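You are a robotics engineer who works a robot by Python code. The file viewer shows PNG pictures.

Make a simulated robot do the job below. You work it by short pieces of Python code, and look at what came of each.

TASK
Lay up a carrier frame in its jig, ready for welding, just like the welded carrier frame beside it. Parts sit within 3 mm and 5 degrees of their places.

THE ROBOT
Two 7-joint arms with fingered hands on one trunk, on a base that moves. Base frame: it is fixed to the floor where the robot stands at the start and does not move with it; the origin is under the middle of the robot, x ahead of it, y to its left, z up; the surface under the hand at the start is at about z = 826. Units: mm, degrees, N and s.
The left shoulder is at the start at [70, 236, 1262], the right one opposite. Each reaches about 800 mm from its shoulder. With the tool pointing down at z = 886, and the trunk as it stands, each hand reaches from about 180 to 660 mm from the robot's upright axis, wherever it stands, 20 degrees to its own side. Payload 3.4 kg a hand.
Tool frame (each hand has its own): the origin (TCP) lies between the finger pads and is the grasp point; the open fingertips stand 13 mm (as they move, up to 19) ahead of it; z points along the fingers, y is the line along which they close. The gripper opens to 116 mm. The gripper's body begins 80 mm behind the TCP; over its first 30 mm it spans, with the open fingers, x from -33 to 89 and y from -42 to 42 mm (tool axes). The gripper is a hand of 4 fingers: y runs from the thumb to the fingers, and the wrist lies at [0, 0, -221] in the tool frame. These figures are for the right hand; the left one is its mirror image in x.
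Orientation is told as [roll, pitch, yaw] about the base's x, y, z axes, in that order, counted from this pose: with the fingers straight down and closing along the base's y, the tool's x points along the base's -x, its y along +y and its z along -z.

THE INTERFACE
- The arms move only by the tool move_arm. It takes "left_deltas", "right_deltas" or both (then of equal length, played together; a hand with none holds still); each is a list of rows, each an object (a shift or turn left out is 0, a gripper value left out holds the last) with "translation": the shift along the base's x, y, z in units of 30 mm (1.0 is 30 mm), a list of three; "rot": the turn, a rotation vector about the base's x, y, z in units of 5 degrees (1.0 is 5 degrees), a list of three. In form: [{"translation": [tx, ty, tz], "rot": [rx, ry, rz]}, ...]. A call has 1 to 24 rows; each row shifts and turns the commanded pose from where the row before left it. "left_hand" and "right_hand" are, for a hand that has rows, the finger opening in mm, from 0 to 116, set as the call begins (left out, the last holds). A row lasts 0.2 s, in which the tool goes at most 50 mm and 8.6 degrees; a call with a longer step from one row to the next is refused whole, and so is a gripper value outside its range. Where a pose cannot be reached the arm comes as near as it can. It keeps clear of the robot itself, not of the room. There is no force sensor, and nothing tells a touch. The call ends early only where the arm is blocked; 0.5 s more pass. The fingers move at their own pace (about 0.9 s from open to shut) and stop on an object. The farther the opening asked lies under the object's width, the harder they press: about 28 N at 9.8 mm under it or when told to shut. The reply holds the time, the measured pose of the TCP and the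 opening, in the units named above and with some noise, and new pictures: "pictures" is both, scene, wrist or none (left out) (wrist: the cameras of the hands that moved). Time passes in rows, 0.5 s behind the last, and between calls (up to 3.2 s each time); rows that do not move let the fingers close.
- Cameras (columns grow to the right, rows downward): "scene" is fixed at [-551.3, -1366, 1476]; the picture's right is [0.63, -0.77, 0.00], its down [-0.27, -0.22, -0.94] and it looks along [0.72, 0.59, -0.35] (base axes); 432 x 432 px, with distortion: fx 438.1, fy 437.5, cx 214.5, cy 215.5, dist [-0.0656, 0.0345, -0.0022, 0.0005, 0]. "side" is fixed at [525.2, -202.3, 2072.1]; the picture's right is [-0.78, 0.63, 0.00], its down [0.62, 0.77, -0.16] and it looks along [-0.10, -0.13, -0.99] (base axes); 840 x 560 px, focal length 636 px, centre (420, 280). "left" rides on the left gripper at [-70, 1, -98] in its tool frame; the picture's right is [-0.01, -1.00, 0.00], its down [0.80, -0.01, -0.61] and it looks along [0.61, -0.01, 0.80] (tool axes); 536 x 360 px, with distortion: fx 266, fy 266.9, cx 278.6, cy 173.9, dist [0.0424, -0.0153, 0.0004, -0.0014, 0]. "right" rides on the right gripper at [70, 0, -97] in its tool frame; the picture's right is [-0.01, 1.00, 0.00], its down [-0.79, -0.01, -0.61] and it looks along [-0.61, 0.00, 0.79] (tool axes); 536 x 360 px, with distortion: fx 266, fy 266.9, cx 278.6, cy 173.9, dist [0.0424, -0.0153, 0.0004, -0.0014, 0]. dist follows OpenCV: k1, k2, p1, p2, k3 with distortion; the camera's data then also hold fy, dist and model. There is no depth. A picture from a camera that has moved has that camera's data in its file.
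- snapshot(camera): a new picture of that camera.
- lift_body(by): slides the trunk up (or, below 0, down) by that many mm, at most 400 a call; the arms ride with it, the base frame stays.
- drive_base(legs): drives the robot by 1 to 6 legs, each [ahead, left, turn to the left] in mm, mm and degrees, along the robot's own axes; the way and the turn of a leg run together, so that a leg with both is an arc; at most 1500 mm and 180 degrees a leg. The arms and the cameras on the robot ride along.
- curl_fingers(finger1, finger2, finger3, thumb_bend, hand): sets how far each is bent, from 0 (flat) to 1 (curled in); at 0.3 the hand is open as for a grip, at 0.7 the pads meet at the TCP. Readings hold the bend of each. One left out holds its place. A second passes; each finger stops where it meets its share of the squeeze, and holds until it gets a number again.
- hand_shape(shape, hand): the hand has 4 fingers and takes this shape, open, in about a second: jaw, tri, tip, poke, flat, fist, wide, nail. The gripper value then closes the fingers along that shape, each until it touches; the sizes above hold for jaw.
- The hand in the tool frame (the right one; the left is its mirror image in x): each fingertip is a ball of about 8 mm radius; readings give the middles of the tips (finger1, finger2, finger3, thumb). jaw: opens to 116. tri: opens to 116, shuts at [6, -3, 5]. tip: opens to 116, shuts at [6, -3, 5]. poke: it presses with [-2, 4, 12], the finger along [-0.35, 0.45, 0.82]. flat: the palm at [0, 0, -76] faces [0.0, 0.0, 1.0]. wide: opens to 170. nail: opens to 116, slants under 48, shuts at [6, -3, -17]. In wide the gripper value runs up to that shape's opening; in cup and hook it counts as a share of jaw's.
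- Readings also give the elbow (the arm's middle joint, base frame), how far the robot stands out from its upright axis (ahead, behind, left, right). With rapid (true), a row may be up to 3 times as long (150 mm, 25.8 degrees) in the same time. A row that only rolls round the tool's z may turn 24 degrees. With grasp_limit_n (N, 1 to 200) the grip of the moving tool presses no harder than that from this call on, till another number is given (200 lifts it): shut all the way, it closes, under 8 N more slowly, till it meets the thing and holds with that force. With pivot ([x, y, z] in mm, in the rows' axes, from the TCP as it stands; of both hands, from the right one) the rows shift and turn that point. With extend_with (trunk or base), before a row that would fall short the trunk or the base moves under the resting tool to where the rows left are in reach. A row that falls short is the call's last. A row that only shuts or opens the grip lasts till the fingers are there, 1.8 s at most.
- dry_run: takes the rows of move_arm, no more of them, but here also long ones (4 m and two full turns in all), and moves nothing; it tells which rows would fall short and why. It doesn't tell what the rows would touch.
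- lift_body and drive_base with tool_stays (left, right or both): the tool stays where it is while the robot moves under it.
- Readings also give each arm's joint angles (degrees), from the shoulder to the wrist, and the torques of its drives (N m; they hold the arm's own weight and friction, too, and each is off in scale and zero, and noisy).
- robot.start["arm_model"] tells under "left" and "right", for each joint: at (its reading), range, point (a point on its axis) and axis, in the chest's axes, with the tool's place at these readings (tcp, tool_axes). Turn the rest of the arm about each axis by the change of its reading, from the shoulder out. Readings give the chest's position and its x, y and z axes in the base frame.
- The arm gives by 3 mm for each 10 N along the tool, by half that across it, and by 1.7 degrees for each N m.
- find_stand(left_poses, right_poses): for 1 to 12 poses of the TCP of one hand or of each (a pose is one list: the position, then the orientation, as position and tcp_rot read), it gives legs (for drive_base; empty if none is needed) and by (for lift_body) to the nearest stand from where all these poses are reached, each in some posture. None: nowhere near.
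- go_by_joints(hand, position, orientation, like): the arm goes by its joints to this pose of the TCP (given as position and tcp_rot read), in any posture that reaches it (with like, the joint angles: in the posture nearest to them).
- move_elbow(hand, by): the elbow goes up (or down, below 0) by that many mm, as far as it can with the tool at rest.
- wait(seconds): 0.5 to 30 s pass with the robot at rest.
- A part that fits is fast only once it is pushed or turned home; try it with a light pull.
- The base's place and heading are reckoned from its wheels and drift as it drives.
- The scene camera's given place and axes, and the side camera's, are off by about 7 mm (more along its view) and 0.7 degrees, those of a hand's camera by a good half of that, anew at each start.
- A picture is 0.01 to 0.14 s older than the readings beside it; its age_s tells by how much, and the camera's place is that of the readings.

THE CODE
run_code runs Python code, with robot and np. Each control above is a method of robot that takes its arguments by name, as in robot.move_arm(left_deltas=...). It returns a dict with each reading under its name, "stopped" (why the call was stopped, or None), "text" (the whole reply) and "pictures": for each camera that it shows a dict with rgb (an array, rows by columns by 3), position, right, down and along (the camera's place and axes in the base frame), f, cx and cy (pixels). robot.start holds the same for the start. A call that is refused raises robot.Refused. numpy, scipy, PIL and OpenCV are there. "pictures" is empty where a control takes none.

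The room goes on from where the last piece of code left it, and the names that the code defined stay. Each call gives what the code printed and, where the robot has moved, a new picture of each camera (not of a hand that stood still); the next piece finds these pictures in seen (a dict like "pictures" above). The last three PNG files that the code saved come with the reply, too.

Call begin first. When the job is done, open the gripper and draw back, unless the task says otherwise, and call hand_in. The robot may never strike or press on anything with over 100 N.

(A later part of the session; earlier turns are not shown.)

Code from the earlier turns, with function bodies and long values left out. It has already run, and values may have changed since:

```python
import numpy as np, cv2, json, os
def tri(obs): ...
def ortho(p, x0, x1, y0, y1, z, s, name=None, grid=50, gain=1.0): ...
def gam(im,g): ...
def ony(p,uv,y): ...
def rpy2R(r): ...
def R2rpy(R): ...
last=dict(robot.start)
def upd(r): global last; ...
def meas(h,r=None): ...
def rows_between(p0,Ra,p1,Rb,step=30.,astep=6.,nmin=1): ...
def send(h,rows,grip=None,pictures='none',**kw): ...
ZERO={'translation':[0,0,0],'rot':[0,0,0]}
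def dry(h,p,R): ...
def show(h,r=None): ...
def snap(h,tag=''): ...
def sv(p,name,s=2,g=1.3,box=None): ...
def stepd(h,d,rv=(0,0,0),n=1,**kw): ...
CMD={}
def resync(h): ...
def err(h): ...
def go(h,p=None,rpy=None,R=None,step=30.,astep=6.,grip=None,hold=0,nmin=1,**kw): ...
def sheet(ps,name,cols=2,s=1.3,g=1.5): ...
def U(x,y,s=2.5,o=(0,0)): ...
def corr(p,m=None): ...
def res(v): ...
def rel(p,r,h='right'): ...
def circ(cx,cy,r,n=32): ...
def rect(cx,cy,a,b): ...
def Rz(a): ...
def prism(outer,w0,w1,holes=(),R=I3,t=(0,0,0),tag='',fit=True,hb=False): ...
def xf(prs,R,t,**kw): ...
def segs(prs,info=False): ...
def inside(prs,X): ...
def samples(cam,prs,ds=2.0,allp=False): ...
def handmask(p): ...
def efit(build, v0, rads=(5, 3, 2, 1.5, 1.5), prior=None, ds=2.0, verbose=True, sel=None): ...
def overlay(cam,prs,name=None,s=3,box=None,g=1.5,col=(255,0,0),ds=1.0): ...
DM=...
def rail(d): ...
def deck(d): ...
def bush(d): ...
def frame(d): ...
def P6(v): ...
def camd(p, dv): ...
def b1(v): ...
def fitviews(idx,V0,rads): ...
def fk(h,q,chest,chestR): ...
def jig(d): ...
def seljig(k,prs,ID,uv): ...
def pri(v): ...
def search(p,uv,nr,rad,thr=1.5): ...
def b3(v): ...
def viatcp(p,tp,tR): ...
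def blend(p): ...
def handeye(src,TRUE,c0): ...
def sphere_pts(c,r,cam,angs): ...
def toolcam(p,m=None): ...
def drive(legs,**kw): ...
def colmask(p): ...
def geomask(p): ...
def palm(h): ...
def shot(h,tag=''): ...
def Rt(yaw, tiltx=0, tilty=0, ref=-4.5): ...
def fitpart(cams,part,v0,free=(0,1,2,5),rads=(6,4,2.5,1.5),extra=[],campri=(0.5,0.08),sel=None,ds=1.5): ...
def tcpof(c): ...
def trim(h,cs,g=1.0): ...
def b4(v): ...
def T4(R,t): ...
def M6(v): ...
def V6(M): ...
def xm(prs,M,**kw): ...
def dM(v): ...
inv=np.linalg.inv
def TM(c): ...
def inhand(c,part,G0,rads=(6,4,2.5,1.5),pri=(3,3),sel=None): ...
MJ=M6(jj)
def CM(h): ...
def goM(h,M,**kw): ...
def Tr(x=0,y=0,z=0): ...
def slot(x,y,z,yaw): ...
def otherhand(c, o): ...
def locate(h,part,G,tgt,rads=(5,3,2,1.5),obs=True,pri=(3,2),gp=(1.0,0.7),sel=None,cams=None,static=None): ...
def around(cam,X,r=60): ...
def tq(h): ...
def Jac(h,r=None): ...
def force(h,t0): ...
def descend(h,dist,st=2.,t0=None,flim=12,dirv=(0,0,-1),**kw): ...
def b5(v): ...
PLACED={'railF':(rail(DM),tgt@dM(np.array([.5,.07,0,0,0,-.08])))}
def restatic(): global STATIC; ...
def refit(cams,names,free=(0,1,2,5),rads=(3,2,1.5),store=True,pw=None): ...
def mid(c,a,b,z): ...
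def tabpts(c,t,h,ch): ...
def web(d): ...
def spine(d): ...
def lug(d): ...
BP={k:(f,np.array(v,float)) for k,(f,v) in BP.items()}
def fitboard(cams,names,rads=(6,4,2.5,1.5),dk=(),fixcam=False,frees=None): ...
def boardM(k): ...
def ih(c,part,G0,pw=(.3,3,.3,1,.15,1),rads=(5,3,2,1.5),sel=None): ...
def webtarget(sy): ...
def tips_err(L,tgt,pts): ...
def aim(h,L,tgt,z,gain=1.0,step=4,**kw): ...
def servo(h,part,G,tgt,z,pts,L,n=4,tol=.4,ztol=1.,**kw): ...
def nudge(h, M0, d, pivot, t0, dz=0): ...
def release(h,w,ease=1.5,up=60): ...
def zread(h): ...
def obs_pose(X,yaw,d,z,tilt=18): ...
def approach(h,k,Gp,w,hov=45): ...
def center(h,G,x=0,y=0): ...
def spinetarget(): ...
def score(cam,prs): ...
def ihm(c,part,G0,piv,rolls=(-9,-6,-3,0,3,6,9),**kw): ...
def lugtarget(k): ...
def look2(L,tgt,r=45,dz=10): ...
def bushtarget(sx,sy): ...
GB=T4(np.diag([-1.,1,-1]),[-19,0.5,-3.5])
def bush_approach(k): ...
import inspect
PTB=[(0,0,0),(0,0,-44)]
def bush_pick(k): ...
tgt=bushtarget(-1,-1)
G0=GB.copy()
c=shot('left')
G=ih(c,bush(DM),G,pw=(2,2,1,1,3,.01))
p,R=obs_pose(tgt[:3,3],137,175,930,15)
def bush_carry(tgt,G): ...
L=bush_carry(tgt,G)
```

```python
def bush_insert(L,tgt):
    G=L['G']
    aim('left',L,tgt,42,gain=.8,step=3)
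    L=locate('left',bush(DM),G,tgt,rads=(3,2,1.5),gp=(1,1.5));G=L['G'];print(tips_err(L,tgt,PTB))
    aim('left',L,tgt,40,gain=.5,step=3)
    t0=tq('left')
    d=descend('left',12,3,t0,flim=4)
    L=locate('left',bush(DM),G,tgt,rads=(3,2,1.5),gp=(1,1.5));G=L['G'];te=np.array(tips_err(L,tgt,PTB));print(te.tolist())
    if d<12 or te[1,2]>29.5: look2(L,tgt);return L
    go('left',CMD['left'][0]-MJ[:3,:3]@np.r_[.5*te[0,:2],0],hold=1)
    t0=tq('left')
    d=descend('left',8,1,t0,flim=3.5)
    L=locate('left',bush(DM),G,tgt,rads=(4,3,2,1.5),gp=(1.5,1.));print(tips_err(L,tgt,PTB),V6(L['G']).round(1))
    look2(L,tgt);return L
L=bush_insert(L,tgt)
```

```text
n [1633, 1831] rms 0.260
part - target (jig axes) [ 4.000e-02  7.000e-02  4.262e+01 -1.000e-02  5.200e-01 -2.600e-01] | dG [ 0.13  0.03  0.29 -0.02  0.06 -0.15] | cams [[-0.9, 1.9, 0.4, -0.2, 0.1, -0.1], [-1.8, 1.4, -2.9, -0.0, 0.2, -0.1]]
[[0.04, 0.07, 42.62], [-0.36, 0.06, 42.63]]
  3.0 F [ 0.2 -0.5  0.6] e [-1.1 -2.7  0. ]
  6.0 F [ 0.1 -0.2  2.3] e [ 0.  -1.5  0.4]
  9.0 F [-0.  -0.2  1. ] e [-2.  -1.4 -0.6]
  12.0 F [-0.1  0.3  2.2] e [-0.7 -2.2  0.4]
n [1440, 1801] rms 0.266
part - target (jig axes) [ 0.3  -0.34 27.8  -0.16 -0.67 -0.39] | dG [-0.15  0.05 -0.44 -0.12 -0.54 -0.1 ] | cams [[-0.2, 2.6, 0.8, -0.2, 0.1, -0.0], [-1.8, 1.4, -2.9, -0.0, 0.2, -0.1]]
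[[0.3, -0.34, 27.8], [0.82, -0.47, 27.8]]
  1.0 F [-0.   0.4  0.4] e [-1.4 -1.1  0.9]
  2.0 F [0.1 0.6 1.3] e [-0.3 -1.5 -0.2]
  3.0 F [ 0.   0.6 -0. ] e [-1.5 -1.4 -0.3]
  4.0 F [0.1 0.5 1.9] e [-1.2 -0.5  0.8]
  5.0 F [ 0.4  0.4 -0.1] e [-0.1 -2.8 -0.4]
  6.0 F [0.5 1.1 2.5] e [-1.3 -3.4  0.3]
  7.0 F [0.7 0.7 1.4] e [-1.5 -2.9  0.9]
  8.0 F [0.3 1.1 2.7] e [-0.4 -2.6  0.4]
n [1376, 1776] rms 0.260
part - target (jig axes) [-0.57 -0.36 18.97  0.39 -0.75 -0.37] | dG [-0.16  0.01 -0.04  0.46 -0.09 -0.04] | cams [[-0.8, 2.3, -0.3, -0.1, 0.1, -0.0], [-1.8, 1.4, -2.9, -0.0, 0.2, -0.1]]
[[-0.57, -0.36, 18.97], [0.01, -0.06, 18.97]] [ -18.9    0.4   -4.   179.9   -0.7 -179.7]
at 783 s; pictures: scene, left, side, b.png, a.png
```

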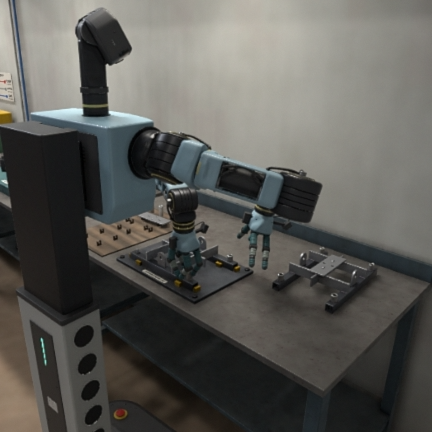

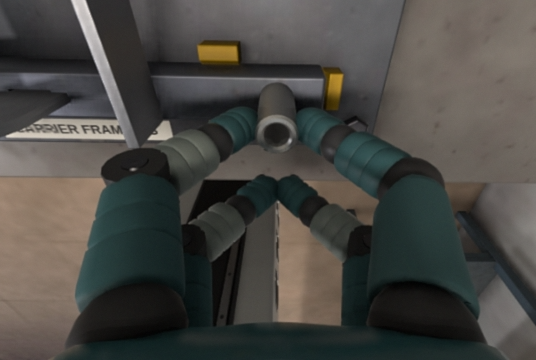

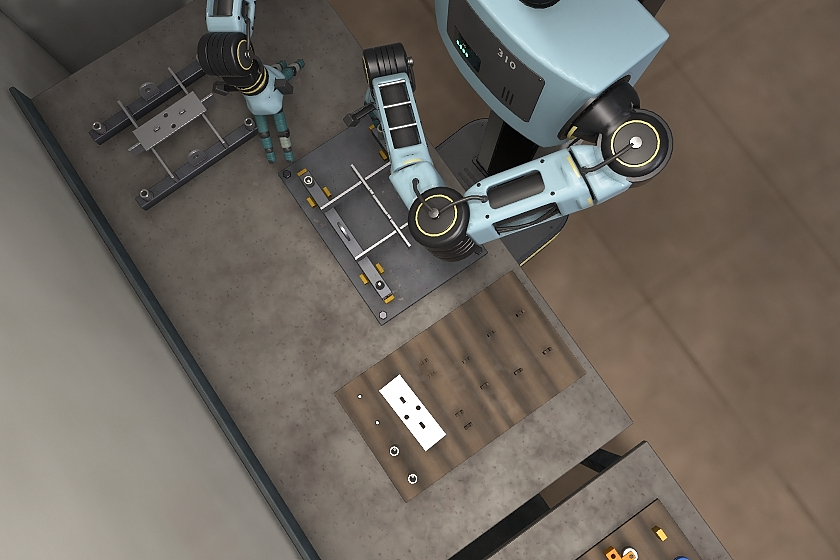

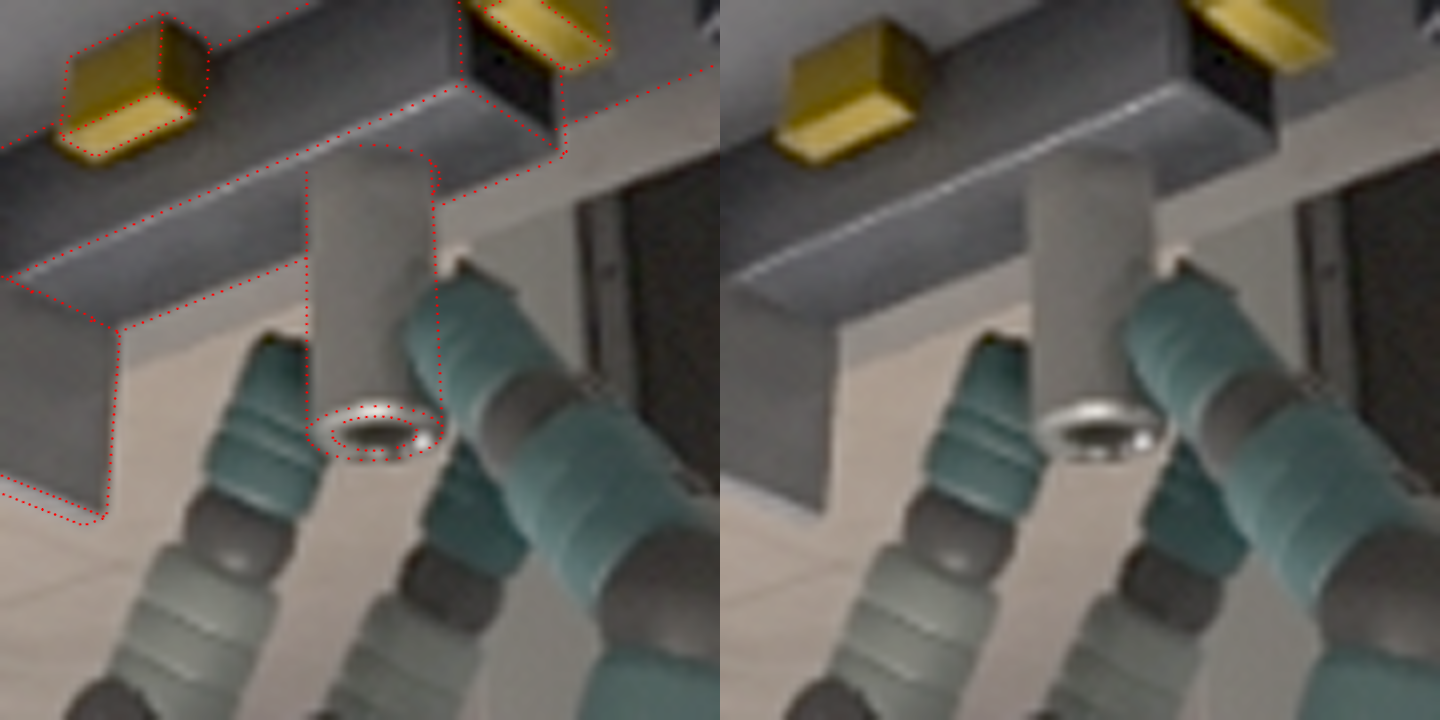

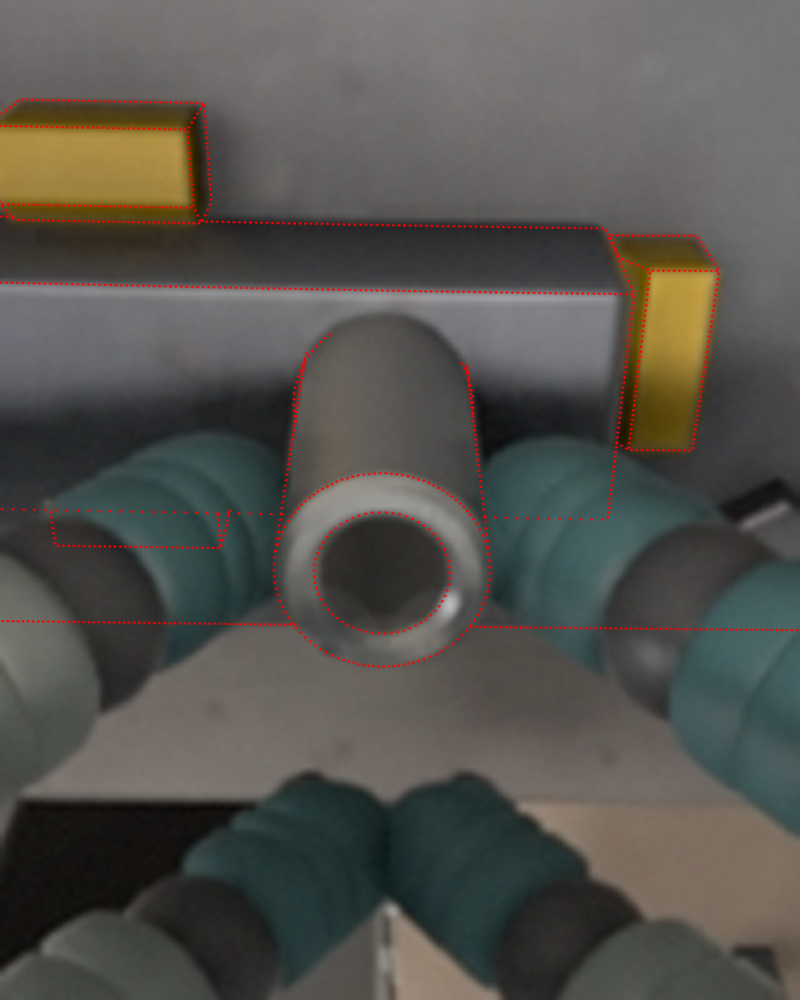

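```python
def bush_finish(L,tgt,name):
    te=np.array(tips_err(L,tgt,PTB));G=L['G']
    go('left',CMD['left'][0]-MJ[:3,:3]@np.r_[.6*te[0,:2],0],hold=1)
    t0=tq('left');dist=te[0,2]-5.
    d=descend('left',dist,2.5,t0,flim=4.5)
    if d>dist-.1: d=descend('left',4,1,t0,flim=4.5)
    L=locate('left',bush(DM),G,tgt,rads=(4,3,2,1.5),gp=(1.5,.7));te=np.array(tips_err(L,tgt,PTB));print(te.tolist(),V6(L['G']).round(1))
    if te[0,2]>4: look2(L,tgt,dz=-10);print('NOT DOWN');return L
    send('left',[ZERO]*6,grip=30)
    go('left',CMD['left'][0]+[0,0,12],step=4);go('left',CMD['left'][0]+[0,0,28],step=14,hold=2)
    PLACED[name]=(bush(DM),tgt.copy());restatic()
    cl=shot('left');cr=shot('right');cr['mask']=cr['mask']|otherhand(cr,cl)
    B=refit([cl,cr],[name],[0,1,2]);look2({'B':B},tgt,dz=-10);return L
L=bush_finish(L,tgt,'bNR')
```

```text
2.3 F [-0.8  0.2  3. ] e [ 0.4 -1.8 -0.6]
  4.7 F [-0.5  0.2  0.7] e [-0.5 -1.1 -0.5]
  7.0 F [-0.7  0.3  0.6] e [-0.4 -1.8  0.8]
  9.3 F [-0.4  0.5  1.4] e [ 0.9 -1.9  0.5]
  11.6 F [-0.2  0.3  1.4] e [-1.1 -1.9 -0. ]
  14.0 F [-0.7  0.1  0.7] e [-0.4 -1.9  0.6]
  1.0 F [-0.4  0.3  1.1] e [-0.9 -2.1  1.3]
  2.0 F [ 0.  -0.2  0.8] e [-1.1 -1.8  1.8]
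  3.0 F [-0.3 -0.2  1.8] e [-0.7 -1.8  0.7]
  4.0 F [-0.5  0.2  1.2] e [ 0.3 -1.4 -0.1]
n [1094, 1721] rms 0.264
part - target (jig axes) [ 0.24  0.47  1.94  0.56 -0.45 -0.33] | dG [ 0.22  0.03  0.24  0.1   0.21 -0.01] | cams [[-1.0, 2.1, 0.4, -0.0, 0.2, 0.1], [-1.8, 1.3, -2.9, -0.0, 0.2, -0.1]]
[[0.24, 0.47, 1.94], [0.59, 0.89, 1.95]] [ -19.2    0.4   -4.3 -180.    -0.9 -179.7]
n [1665, 1801] rms 0.265
bNR [ -87.48 -124.2    44.1     0.      0.     -0.  ]
cams [[-1.6, 2.3, 0.4, -0.1, 0.1, -0.0], [-1.8, 1.4, -2.9, -0.0, 0.2, -0.1]]
at 796 s; pictures: scene, left, side, b.png, a.png
```

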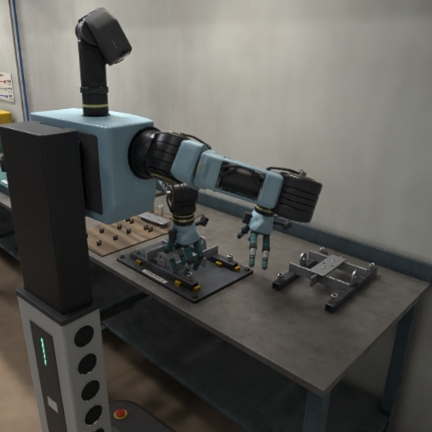

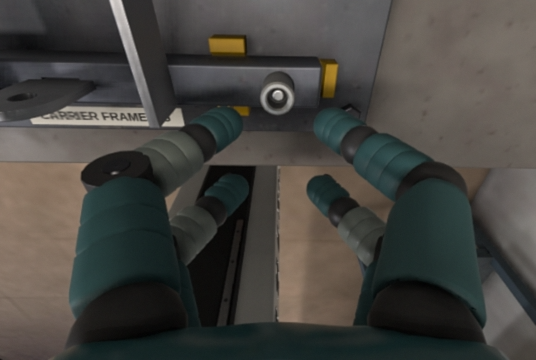

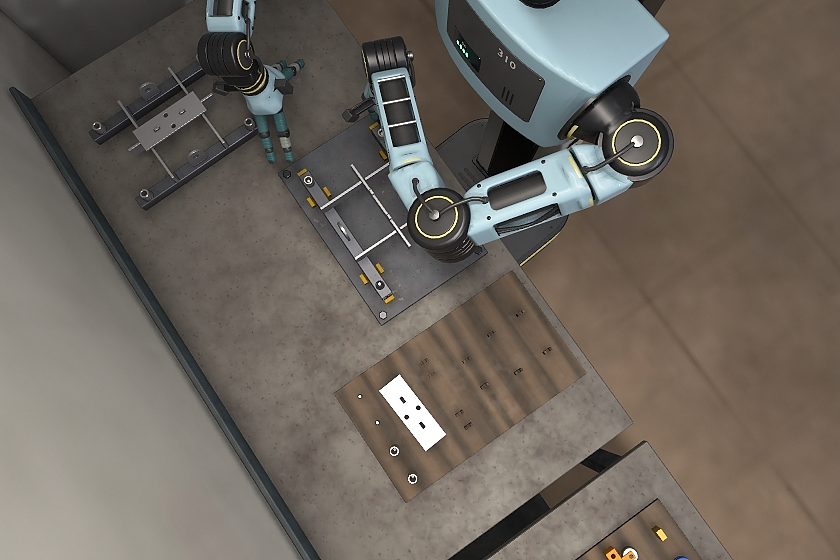

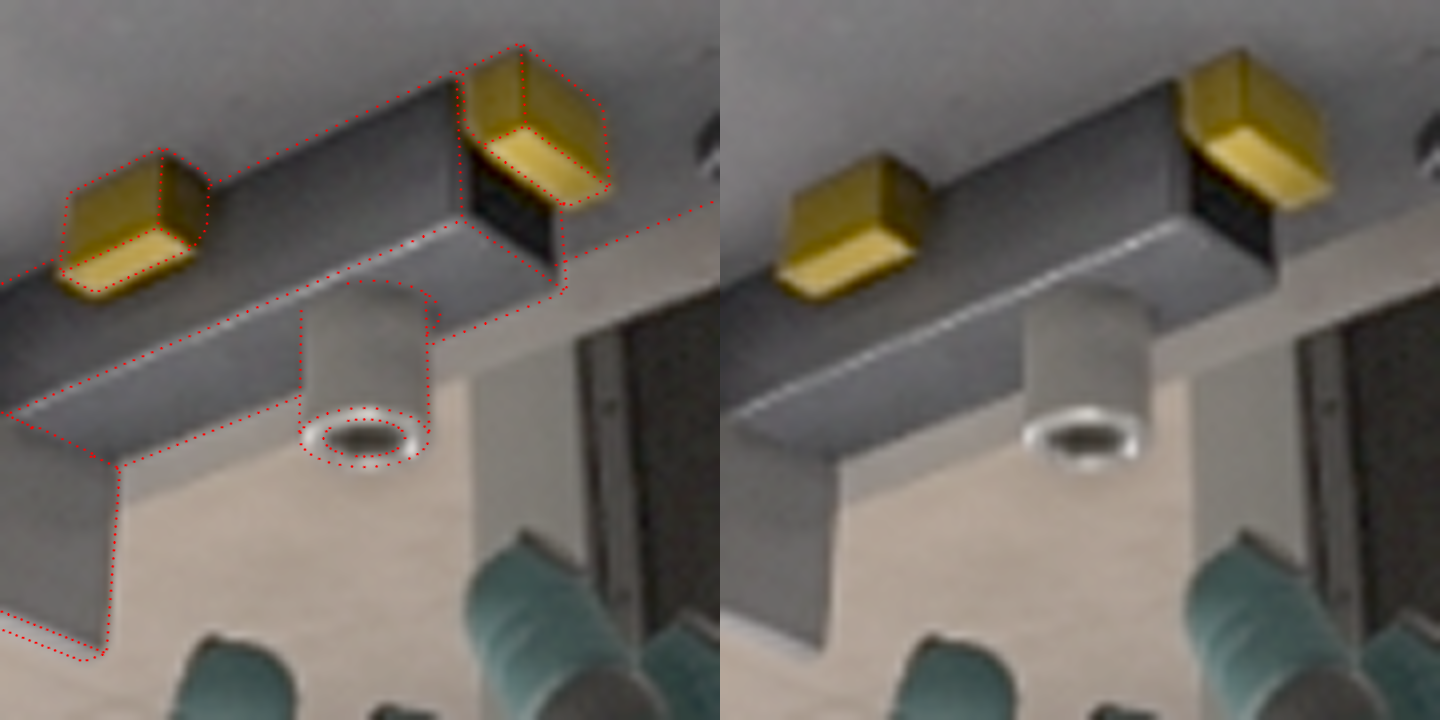

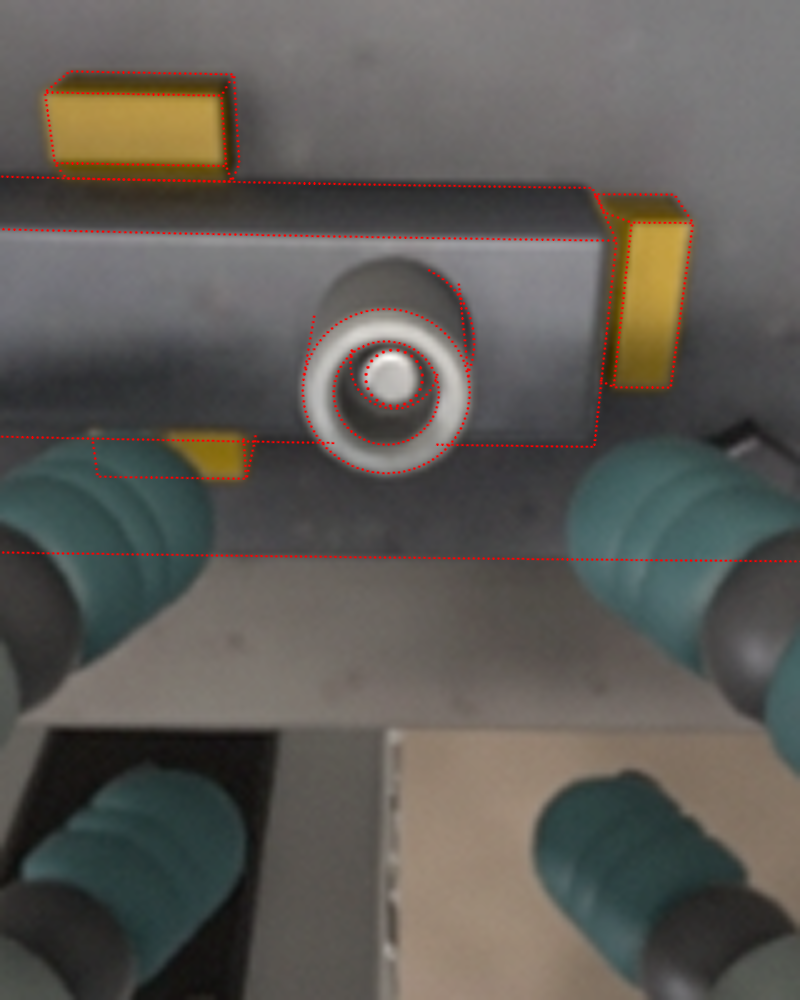

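```python
GB[:3,3]=[-18.3,-0.4,-3.5]
def bush_test(G):
    go('left',CMD['left'][0]+[0,0,4],step=2,hold=6)
    c=shot('left');G=ih(c,bush(DM),G,pw=(2,2,1,1,3,.01));print(last['left_fingertips'],last['left_grip_width'])
    overlay(toolcam(c['raw']),xm(bush(DM),G),'a.png',5,(170,20,390,220),g=1.2);return G
tgt=bushtarget(-1,1)
go('left',np.r_[CMD['left'][0][:2],950],step=20)
go('left',[400,-330,950],step=35)
p,R=obs_pose(tgt[:3,3],132,185,935,15);print(p,dry('right',p,R))
go('right',np.r_[CMD['right'][0][:2],945],step=20)
G=bush_pick('b2')
go('right',p+[0,0,10],R=R,step=30);go('right',p)
G=bush_test(G)
```

```text
[ 407.9845137  -506.08704329  935.        ] every row is in reach
right fingertips at the last pose, as now bent (base frame): [[354.0, -585.0, 942.0], [329.0, -558.0, 952.0], [471.0, -431.0, 952.0], [494.0, -458.0, 942.0]]
n [141] rms 0.257
b2 [ 631.7 -119.   868.5    0.     0.    -4.3]
{} [[0.0, -0.0, -0.2, -0.0, -0.0, -0.0]]
trim left [1.73 0.82 0.46] [-0.15 -0.38 -0.09]
left [612.9, -117.4, 864.2] [-0.1, -0.2, -4.4] grip 32.0 q [74.2, 36.5, -97.2, 43.7, -86.7, 68.9, -87.2] elb [325.6, -106.5, 1193.4] chest [31.6, -486.2, 1260.4]
in hand [ -17.38   -0.25   -3.91 -179.88   -0.29  179.83] d [-1.15 -0.53 -0.05  0.04  0.11 -0.  ]
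in hand [ -18.92   -0.4    -4.89 -179.92   -0.24  179.83] d [-0.4  -0.09  0.67 -0.06  0.05  0.  ]
in hand [ -18.99   -0.44   -4.96 -179.89   -0.23  179.83] d [-0.33 -0.13  0.75 -0.03  0.03  0.  ]
in hand [-1.8170e+01 -9.0000e-02 -4.5800e+00 -1.7994e+02 -2.9000e-01  1.7984e+02] d [-0.36 -1.04  0.69 -0.06  0.07 -0.  ]
in hand [-1.8400e+01 -1.3000e-01 -4.9200e+00 -1.7992e+02 -4.1000e-01  1.7984e+02] d [ 0.23 -0.05  0.34  0.03  0.12 -0.  ]
in hand [-1.8380e+01  1.4000e-01 -4.8800e+00  1.7993e+02 -5.3000e-01  1.7984e+02] d [-0.02  0.27 -0.05 -0.16  0.12 -0.  ]
[[-19.3, 15.8, 5.0], [18.5, 6.5, 4.7], [19.1, -6.7, 4.2], [-18.9, -13.8, 4.4]] 9.4
in hand [-1.8710e+01  4.0000e-02 -5.6900e+00 -1.7971e+02 -7.2000e-01  1.7984e+02] d [ 0.32 -0.11  0.81  0.37  0.19  0.  ]
[[-18.8, 15.5, 4.1], [18.5, 6.5, 4.7], [19.1, -6.7, 4.2], [-19.3, -14.6, 4.8]] 9.0
at 821 s; pictures: scene, right, left, side, b.png, a.png
```

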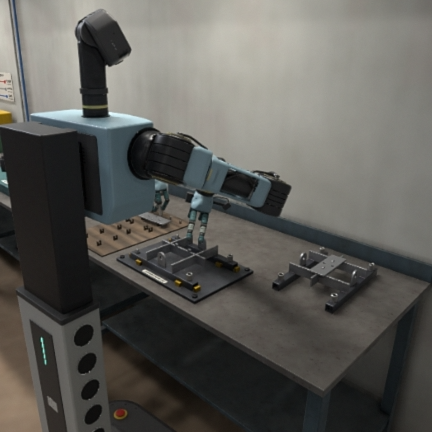

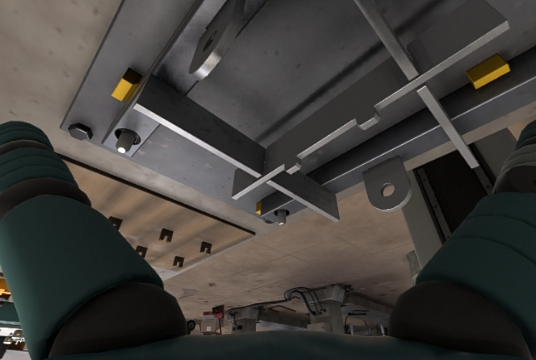

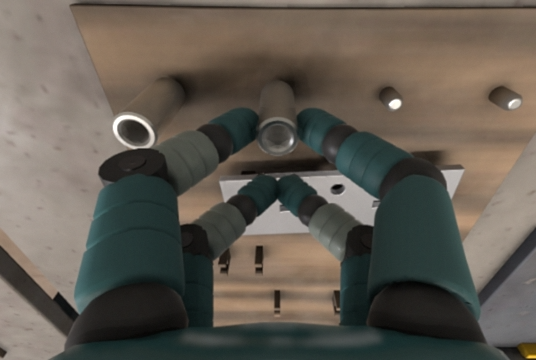

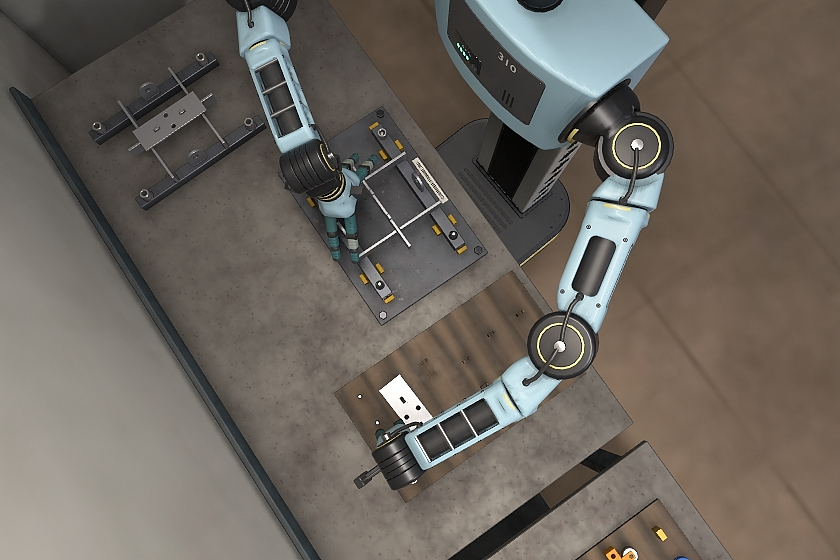

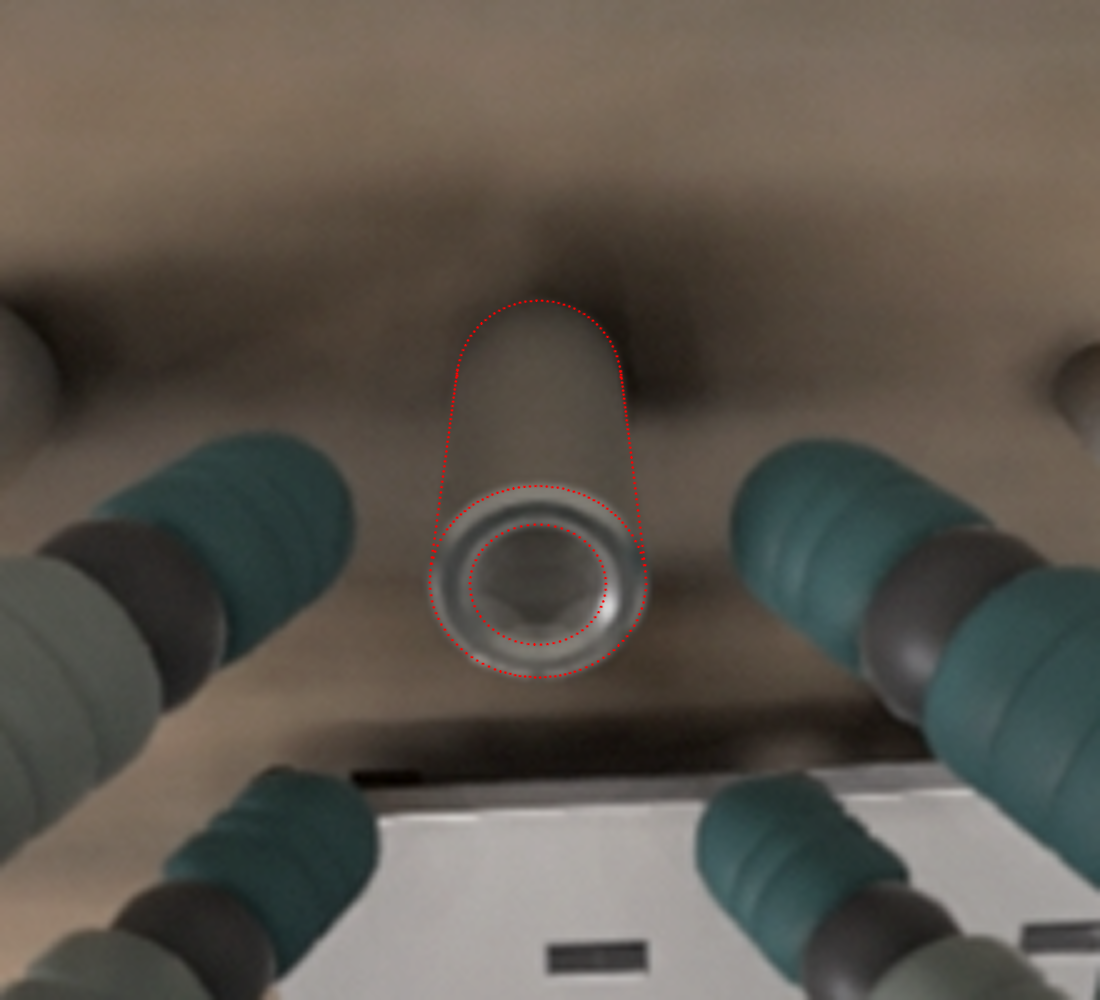

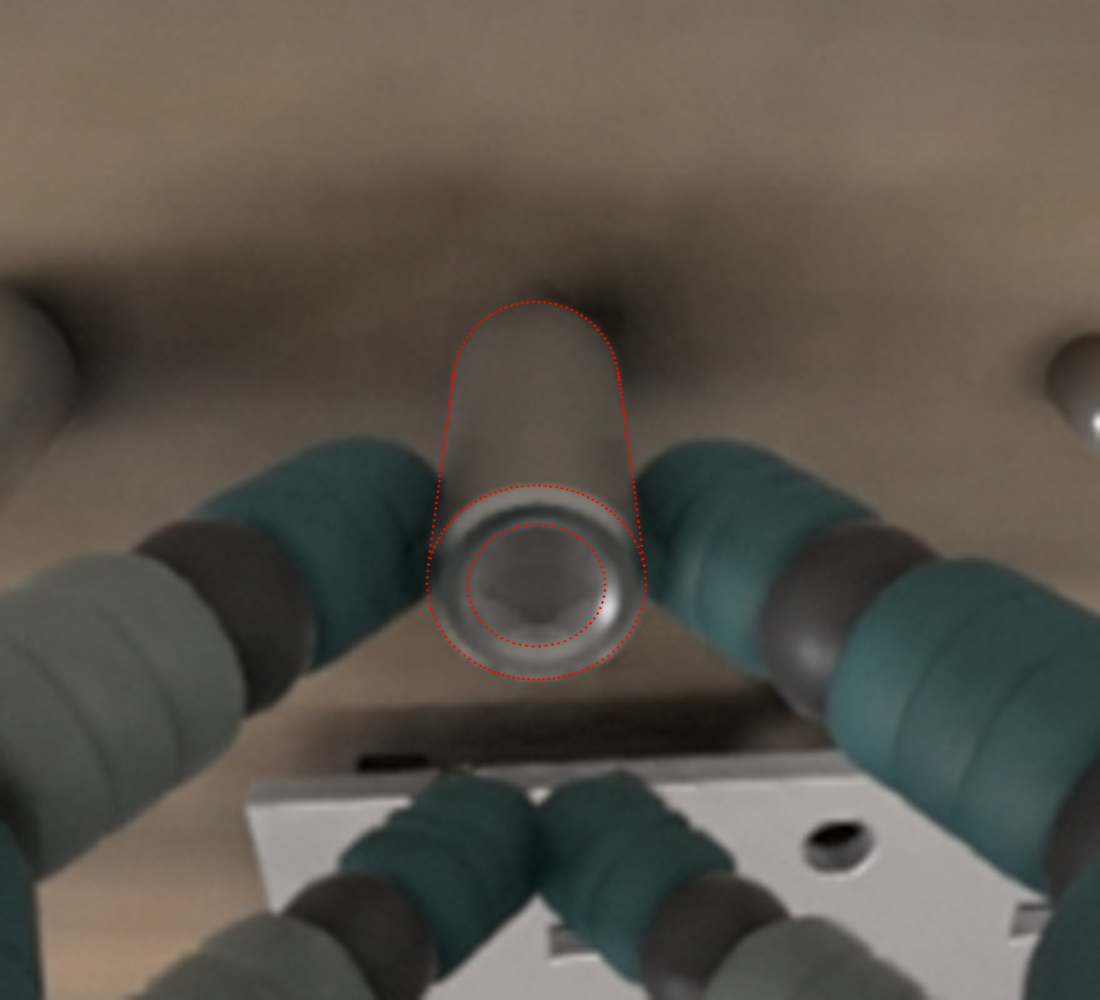

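```python
del BP['b2']
L=bush_carry(tgt,G)
```

```text
!! off [30.4 19.2 -1. ] [-0.1  0.3  0. ] None
time_s: 828.6
left_position: [296.4, -347.6, 961.0]
left_tcp_rot: [-0.1, 0.3, -4.3]
left_grip_width: 9.0
left_shape: jaw
left_bend: [0.65, 0.71, 0.71, 0.65]
left_fingertips: [[-18.8, 15.5, 4.1], [18.5, 6.5, 4.7], [19.1, -6.7, 4.2], [-19.3, -14.6, 4.8]]
left_joint angles: [83.5, 52.8, -103.5, 144.2, -107.4, 82.5, -1.6]
left_joint torques: [7.91, 1.27, 4.62, 2.08, -0.02, -0.23, -0.15]
left_elbow: [283.2, -47.8, 1229.0]
left hand out of reach, approached as far as the arm can: row 17 (row 17: joint 4 at its end (1 is at the shoulder); short by 13.0 mm and 0.0 degrees)
right_position: [407.2, -507
Traceback (most recent call last):
  File "code89", line 2, in <module>
    L=bush_carry(tgt,G)
  File "code85", line 8, in bush_carry
    go('left',np.r_[Mh[:2,3],962],step=24)
    ~~^^^^^^^^^^^^^^^^^^^^^^^^^^^^^^^^^^^^
  File "code9", line 17, in go
    raise RuntimeError('move fell short')
RuntimeError: move fell short
at 829 s; pictures: scene, left, side
```

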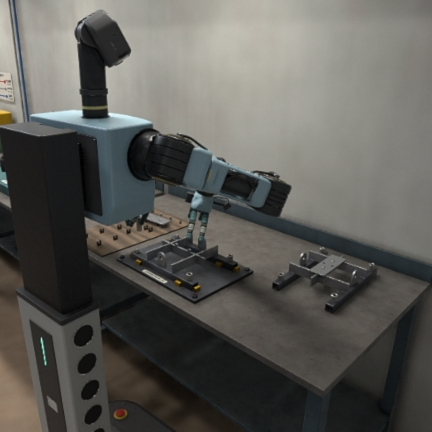

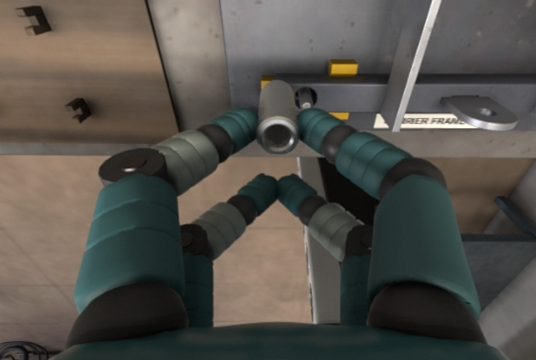

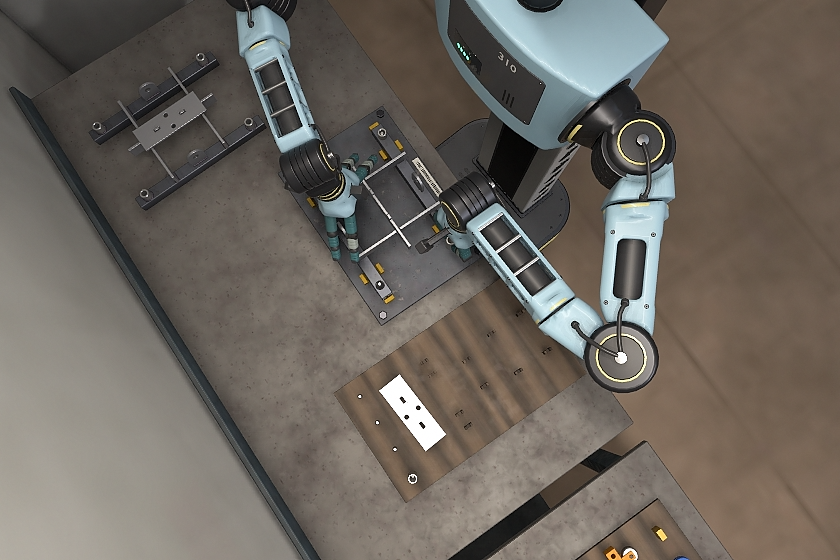

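```python
Mh=Tr(z=47)@tgt@inv(GB);Mh[2,3]=tgt[2,3]+47+G[2,3]
CMD['left'][1]=Mh[:3,:3].copy()
go('left',np.r_[CMD['left'][0][:2],922],step=12)
show('left');print(Mh[:3,3])
print(dry('left',Mh[:3,3],Mh[:3,:3]))
```

```text
left [296.8, -349.2, 921.1] [-0.1, 0.3, -4.3] grip 9.0 q [78.6, 51.3, -107.7, 140.7, -115.2, 79.3, -1.7] elb [284.1, -53.3, 1212.2] chest [29.5, -484.4, 1258.9]
[ 265.97782176 -366.82434925  916.34009168]
every row is in reach
left fingertips at the last pose, as now bent (base frame): [[286.0, -353.0, 912.0], [247.0, -359.0, 912.0], [246.0, -371.0, 912.0], [283.0, -383.0, 911.0]]
at 830 s; pictures: scene, left, side
```

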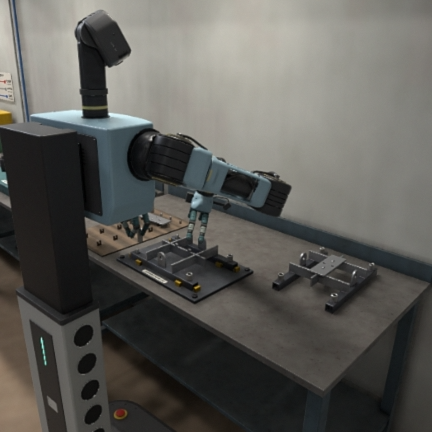

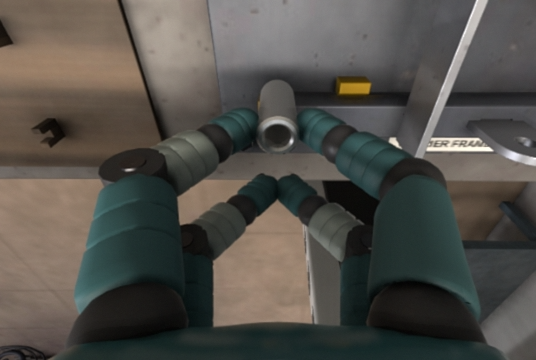

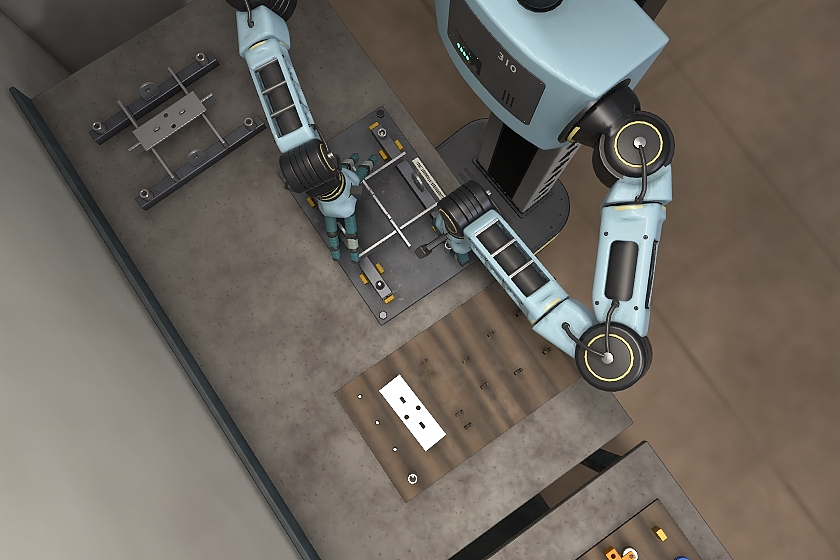

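```python
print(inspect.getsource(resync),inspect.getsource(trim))
cl0=[x.copy() for x in CMD['left']];cr0=[x.copy() for x in CMD['right']]
r=upd(robot.lift_body(by=60));show('left');show('right')
CMD['left'][0]=CMD['left'][0]+[0,0,60];CMD['right'][0]=CMD['right'][0]+[0,0,60]
print(err('left'),err('right'))
go('left',cl0[0],step=12);go('right',cr0[0],step=12)
print(err('left'),err('right'))
go('left',Mh[:3,3]+[0,0,3],step=10);go('left',Mh[:3,3],hold=2);show('left')
c=shot('left');G=ih(c,bush(DM),G,pw=(2,2,1,2,3,.01));print(last['left_fingertips'],last['left_grip_width'])
L=locate('left',bush(DM),G,tgt);print(tips_err(L,tgt,PTB));look2(L,tgt)
```

```text
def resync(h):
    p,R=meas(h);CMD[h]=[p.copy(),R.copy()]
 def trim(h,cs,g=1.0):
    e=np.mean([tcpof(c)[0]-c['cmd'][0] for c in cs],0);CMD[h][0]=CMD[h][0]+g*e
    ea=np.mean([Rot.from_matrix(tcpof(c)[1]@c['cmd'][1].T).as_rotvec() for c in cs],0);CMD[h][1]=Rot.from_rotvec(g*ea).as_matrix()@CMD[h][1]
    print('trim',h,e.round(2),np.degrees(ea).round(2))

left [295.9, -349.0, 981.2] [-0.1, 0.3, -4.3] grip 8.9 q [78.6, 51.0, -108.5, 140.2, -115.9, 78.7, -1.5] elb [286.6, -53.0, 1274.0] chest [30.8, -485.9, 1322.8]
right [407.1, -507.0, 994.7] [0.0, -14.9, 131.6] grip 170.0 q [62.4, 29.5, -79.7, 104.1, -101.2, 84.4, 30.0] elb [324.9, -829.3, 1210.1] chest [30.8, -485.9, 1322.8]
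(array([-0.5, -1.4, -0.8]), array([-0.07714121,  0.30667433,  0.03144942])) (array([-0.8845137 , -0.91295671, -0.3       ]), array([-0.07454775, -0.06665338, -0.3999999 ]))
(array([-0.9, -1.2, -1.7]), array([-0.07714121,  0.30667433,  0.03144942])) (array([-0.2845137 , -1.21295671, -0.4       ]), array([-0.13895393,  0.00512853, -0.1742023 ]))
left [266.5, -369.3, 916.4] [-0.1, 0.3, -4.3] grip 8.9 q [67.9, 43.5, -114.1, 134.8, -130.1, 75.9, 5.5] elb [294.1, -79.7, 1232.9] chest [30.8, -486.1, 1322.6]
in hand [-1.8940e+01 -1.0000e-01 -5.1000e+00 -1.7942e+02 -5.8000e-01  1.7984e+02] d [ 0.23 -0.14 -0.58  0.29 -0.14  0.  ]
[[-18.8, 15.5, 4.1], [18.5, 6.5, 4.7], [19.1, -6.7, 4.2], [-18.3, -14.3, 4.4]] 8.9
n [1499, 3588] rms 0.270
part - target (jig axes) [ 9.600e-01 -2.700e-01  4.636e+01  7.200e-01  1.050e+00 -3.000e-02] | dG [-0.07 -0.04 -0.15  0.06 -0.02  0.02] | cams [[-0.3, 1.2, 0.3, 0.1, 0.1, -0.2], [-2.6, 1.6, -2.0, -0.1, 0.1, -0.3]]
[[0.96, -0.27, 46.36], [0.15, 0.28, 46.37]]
at 838 s; pictures: scene, left, side, b.png, a.png
```

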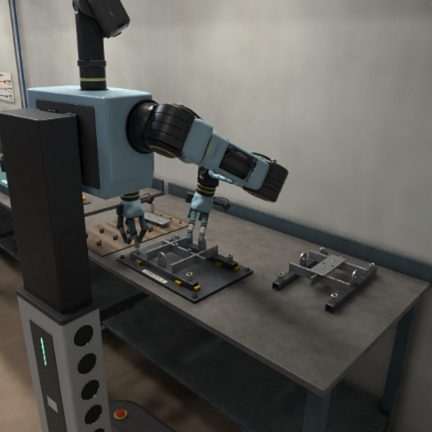

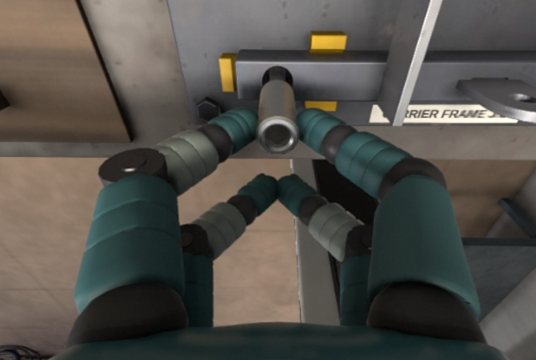

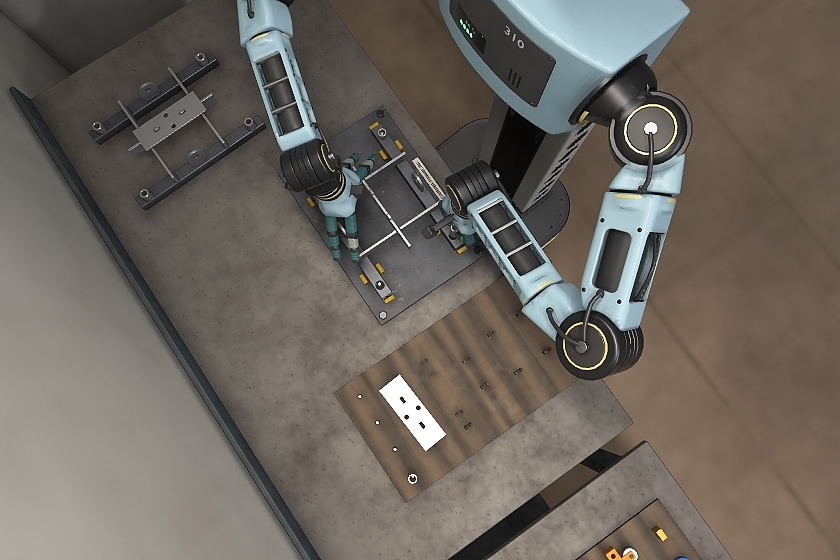

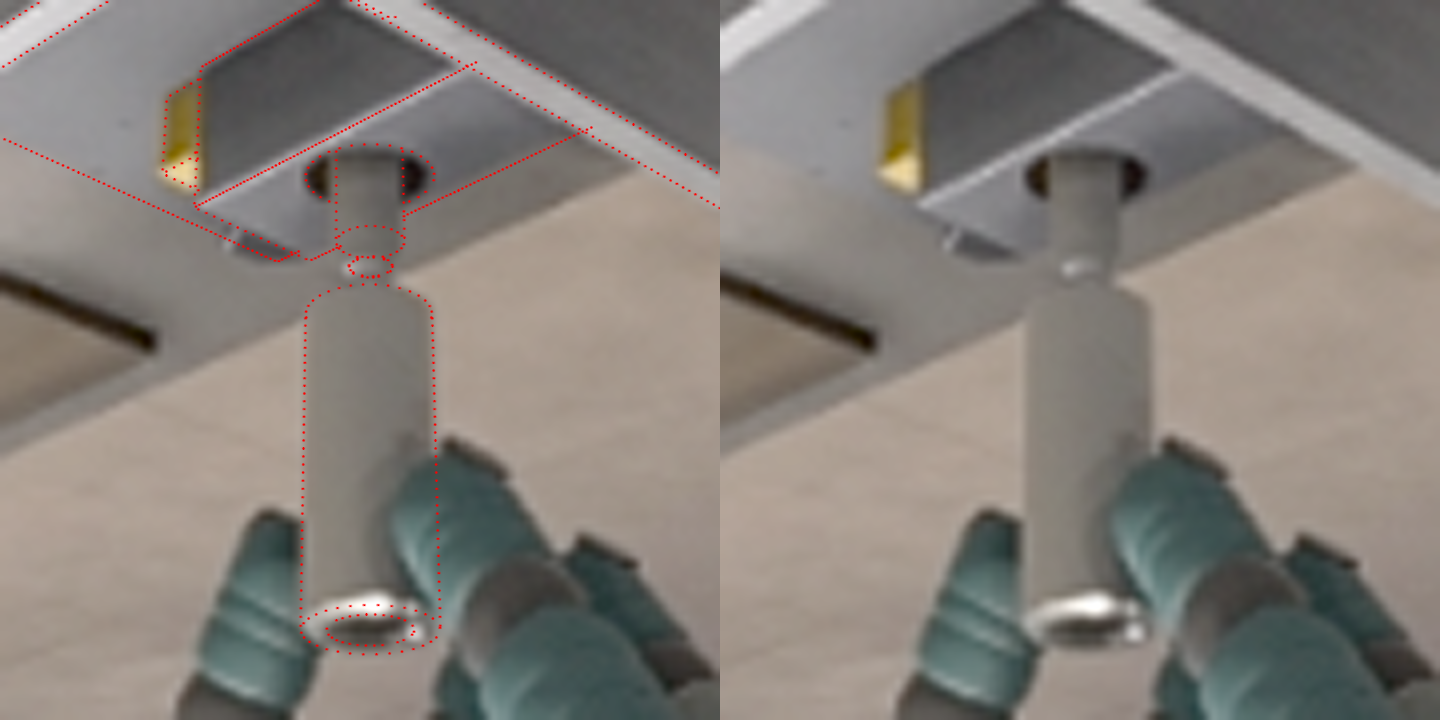

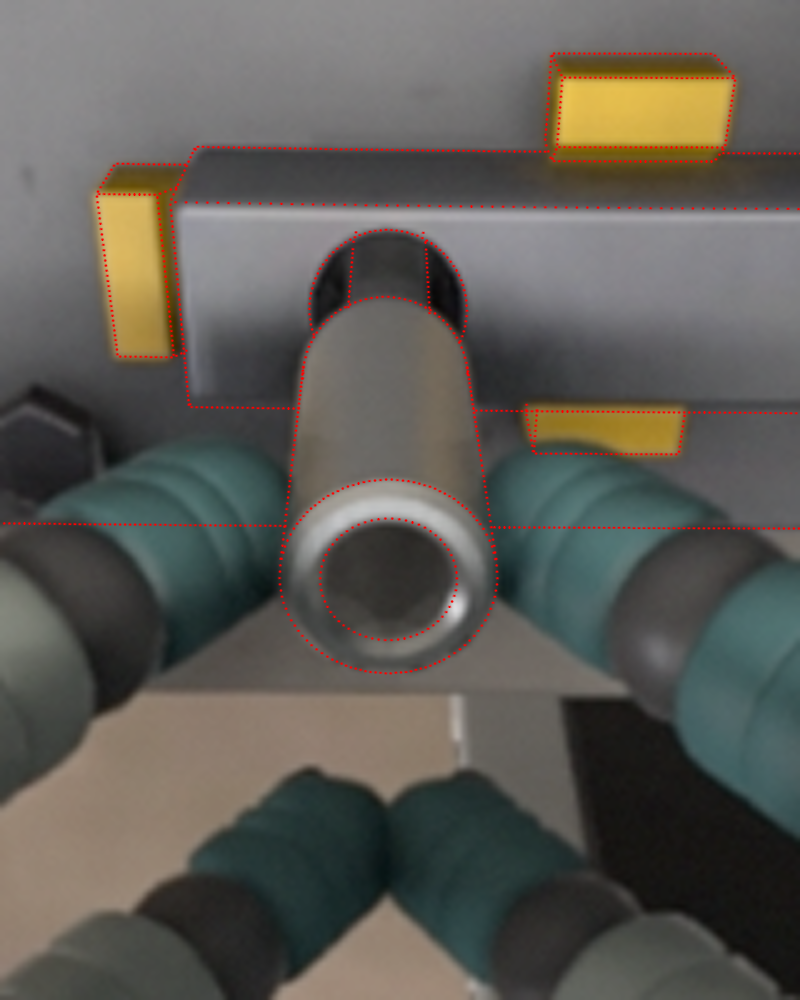

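```python
L=bush_insert(L,tgt)
if L['e'][2]<22.5: L=bush_finish(L,tgt,'bNL')
```

```text
n [1461, 3577] rms 0.270
part - target (jig axes) [ 0.28  0.22 41.38  0.3   0.21 -0.  ] | dG [0.12 0.01 0.25 0.04 0.14 0.08] | cams [[0.8, 1.3, -0.2, 0.1, 0.2, -0.2], [-2.6, 1.7, -1.9, -0.2, 0.1, -0.2]]
[[0.28, 0.22, 41.38], [0.12, 0.45, 41.38]]
  3.0 F [ 0.  -0.3  1.3] e [ 0.4 -1.3 -1.3]
  6.0 F [-0.2 -0.2  1. ] e [-1.  -1.5 -1.4]
  9.0 F [ 0.1 -0.1 -0.7] e [-0.3 -1.5 -1.3]
  12.0 F [-0.2 -0.2  0.5] e [ 0.1 -2.2 -0.9]
n [1311, 3547] rms 0.271
part - target (jig axes) [ 1.200e-01 -1.800e-01  2.753e+01  2.500e-01  1.700e-01  1.000e-02] | dG [-0.11  0.16 -0.17 -0.19  0.01  0.02] | cams [[-0.2, 0.7, -0.0, 0.2, 0.2, -0.3], [-2.6, 1.6, -2.0, -0.1, 0.1, -0.3]]
[[0.12, -0.18, 27.53], [-0.01, 0.01, 27.53]]
  1.0 F [ 0.4  0.5 -1.3] e [-0.2 -1.9 -0.4]
  2.0 F [ 0.3 -0.3 -2.8] e [ 0.2 -0.8 -0.2]
  3.0 F [ 0.1  0.  -1.2] e [-0.1 -0.8 -0.6]
  4.0 F [ 0.5  0.2 -1.1] e [-0. -1.  0.]
  5.0 F [ 0.5  0.  -1.1] e [-0.9 -0.6 -1.5]
  6.0 F [ 0.3  0.6 -2. ] e [-0.5 -1.  -0.8]
  7.0 F [-0.   0.4 -0.4] e [-1.1 -1.6 -1.5]
  8.0 F [-0.   0.2 -2.3] e [-1.  -1.7 -0.7]
n [1221, 3544] rms 0.267
part - target (jig axes) [ 5.30e-01  2.80e-01  2.09e+01 -9.00e-02 -1.00e-02 -3.00e-02] | dG [ 0.38  0.02  0.75 -0.24 -0.24  0.  ] | cams [[-0.6, -0.1, 0.4, 0.2, 0.2, -0.3], [-2.6, 1.7, -1.9, -0.1, 0.1, -0.3]]
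[[0.53, 0.28, 20.9], [0.54, 0.21, 20.9]] [-1.930e+01  1.000e-01 -5.800e+00 -1.797e+02 -5.000e-01  1.797e+02]
  2.6 F [0.6 0.9 1. ] e [-1.8 -1.9 -1.5]
  5.3 F [0.3 0.9 2.4] e [-0.3 -2.5  0. ]
  7.9 F [0.2 0.4 1.3] e [ 0.3 -2.   0.2]
  10.6 F [0.3 0.3 1.2] e [-0.3 -1.8  0.9]
  13.2 F [0.1 0.5 1.2] e [-0.6 -2.2  0.4]
  15.9 F [1.  0.4 1.8] e [ 0.1 -1.2  0.4]
  1.0 F [0.5 0.1 2.6] e [ 0.3 -1.4 -0.2]
  2.0 F [ 1.  -0.2  0.5] e [ 0.2 -1.4  0.7]
  3.0 F [0.8 0.  3.3] e [-0.1 -0.7  0.1]
  4.0 F [1.  0.4 1.5] e [ 0.1 -0.9  0.6]
n [960, 3470] rms 0.268
part - target (jig axes) [-0.02  0.2   0.75 -0.22  0.16 -0.07] | dG [-0.03  0.03 -0.87 -0.24  0.11  0.  ] | cams [[0.0, 0.6, -0.7, 0.3, 0.3, -0.4], [-1.8, 2.2, -1.9, -0.2, 0.2, -0.2]]
[[-0.02, 0.2, 0.75], [-0.15, 0.03, 0.75]] [-1.920e+01  1.000e-01 -4.900e+00 -1.800e+02 -6.000e-01  1.797e+02]
n [1479, 3556] rms 0.266
bNL [-87.05 124.95  44.23   0.     0.    -0.  ]
cams [[0.3, 0.7, -0.3, 0.2, 0.3, -0.3], [-1.8, 2.2, -1.9, -0.2, 0.2, -0.2]]
at 862 s; pictures: scene, left, side, b.png, a.png
```

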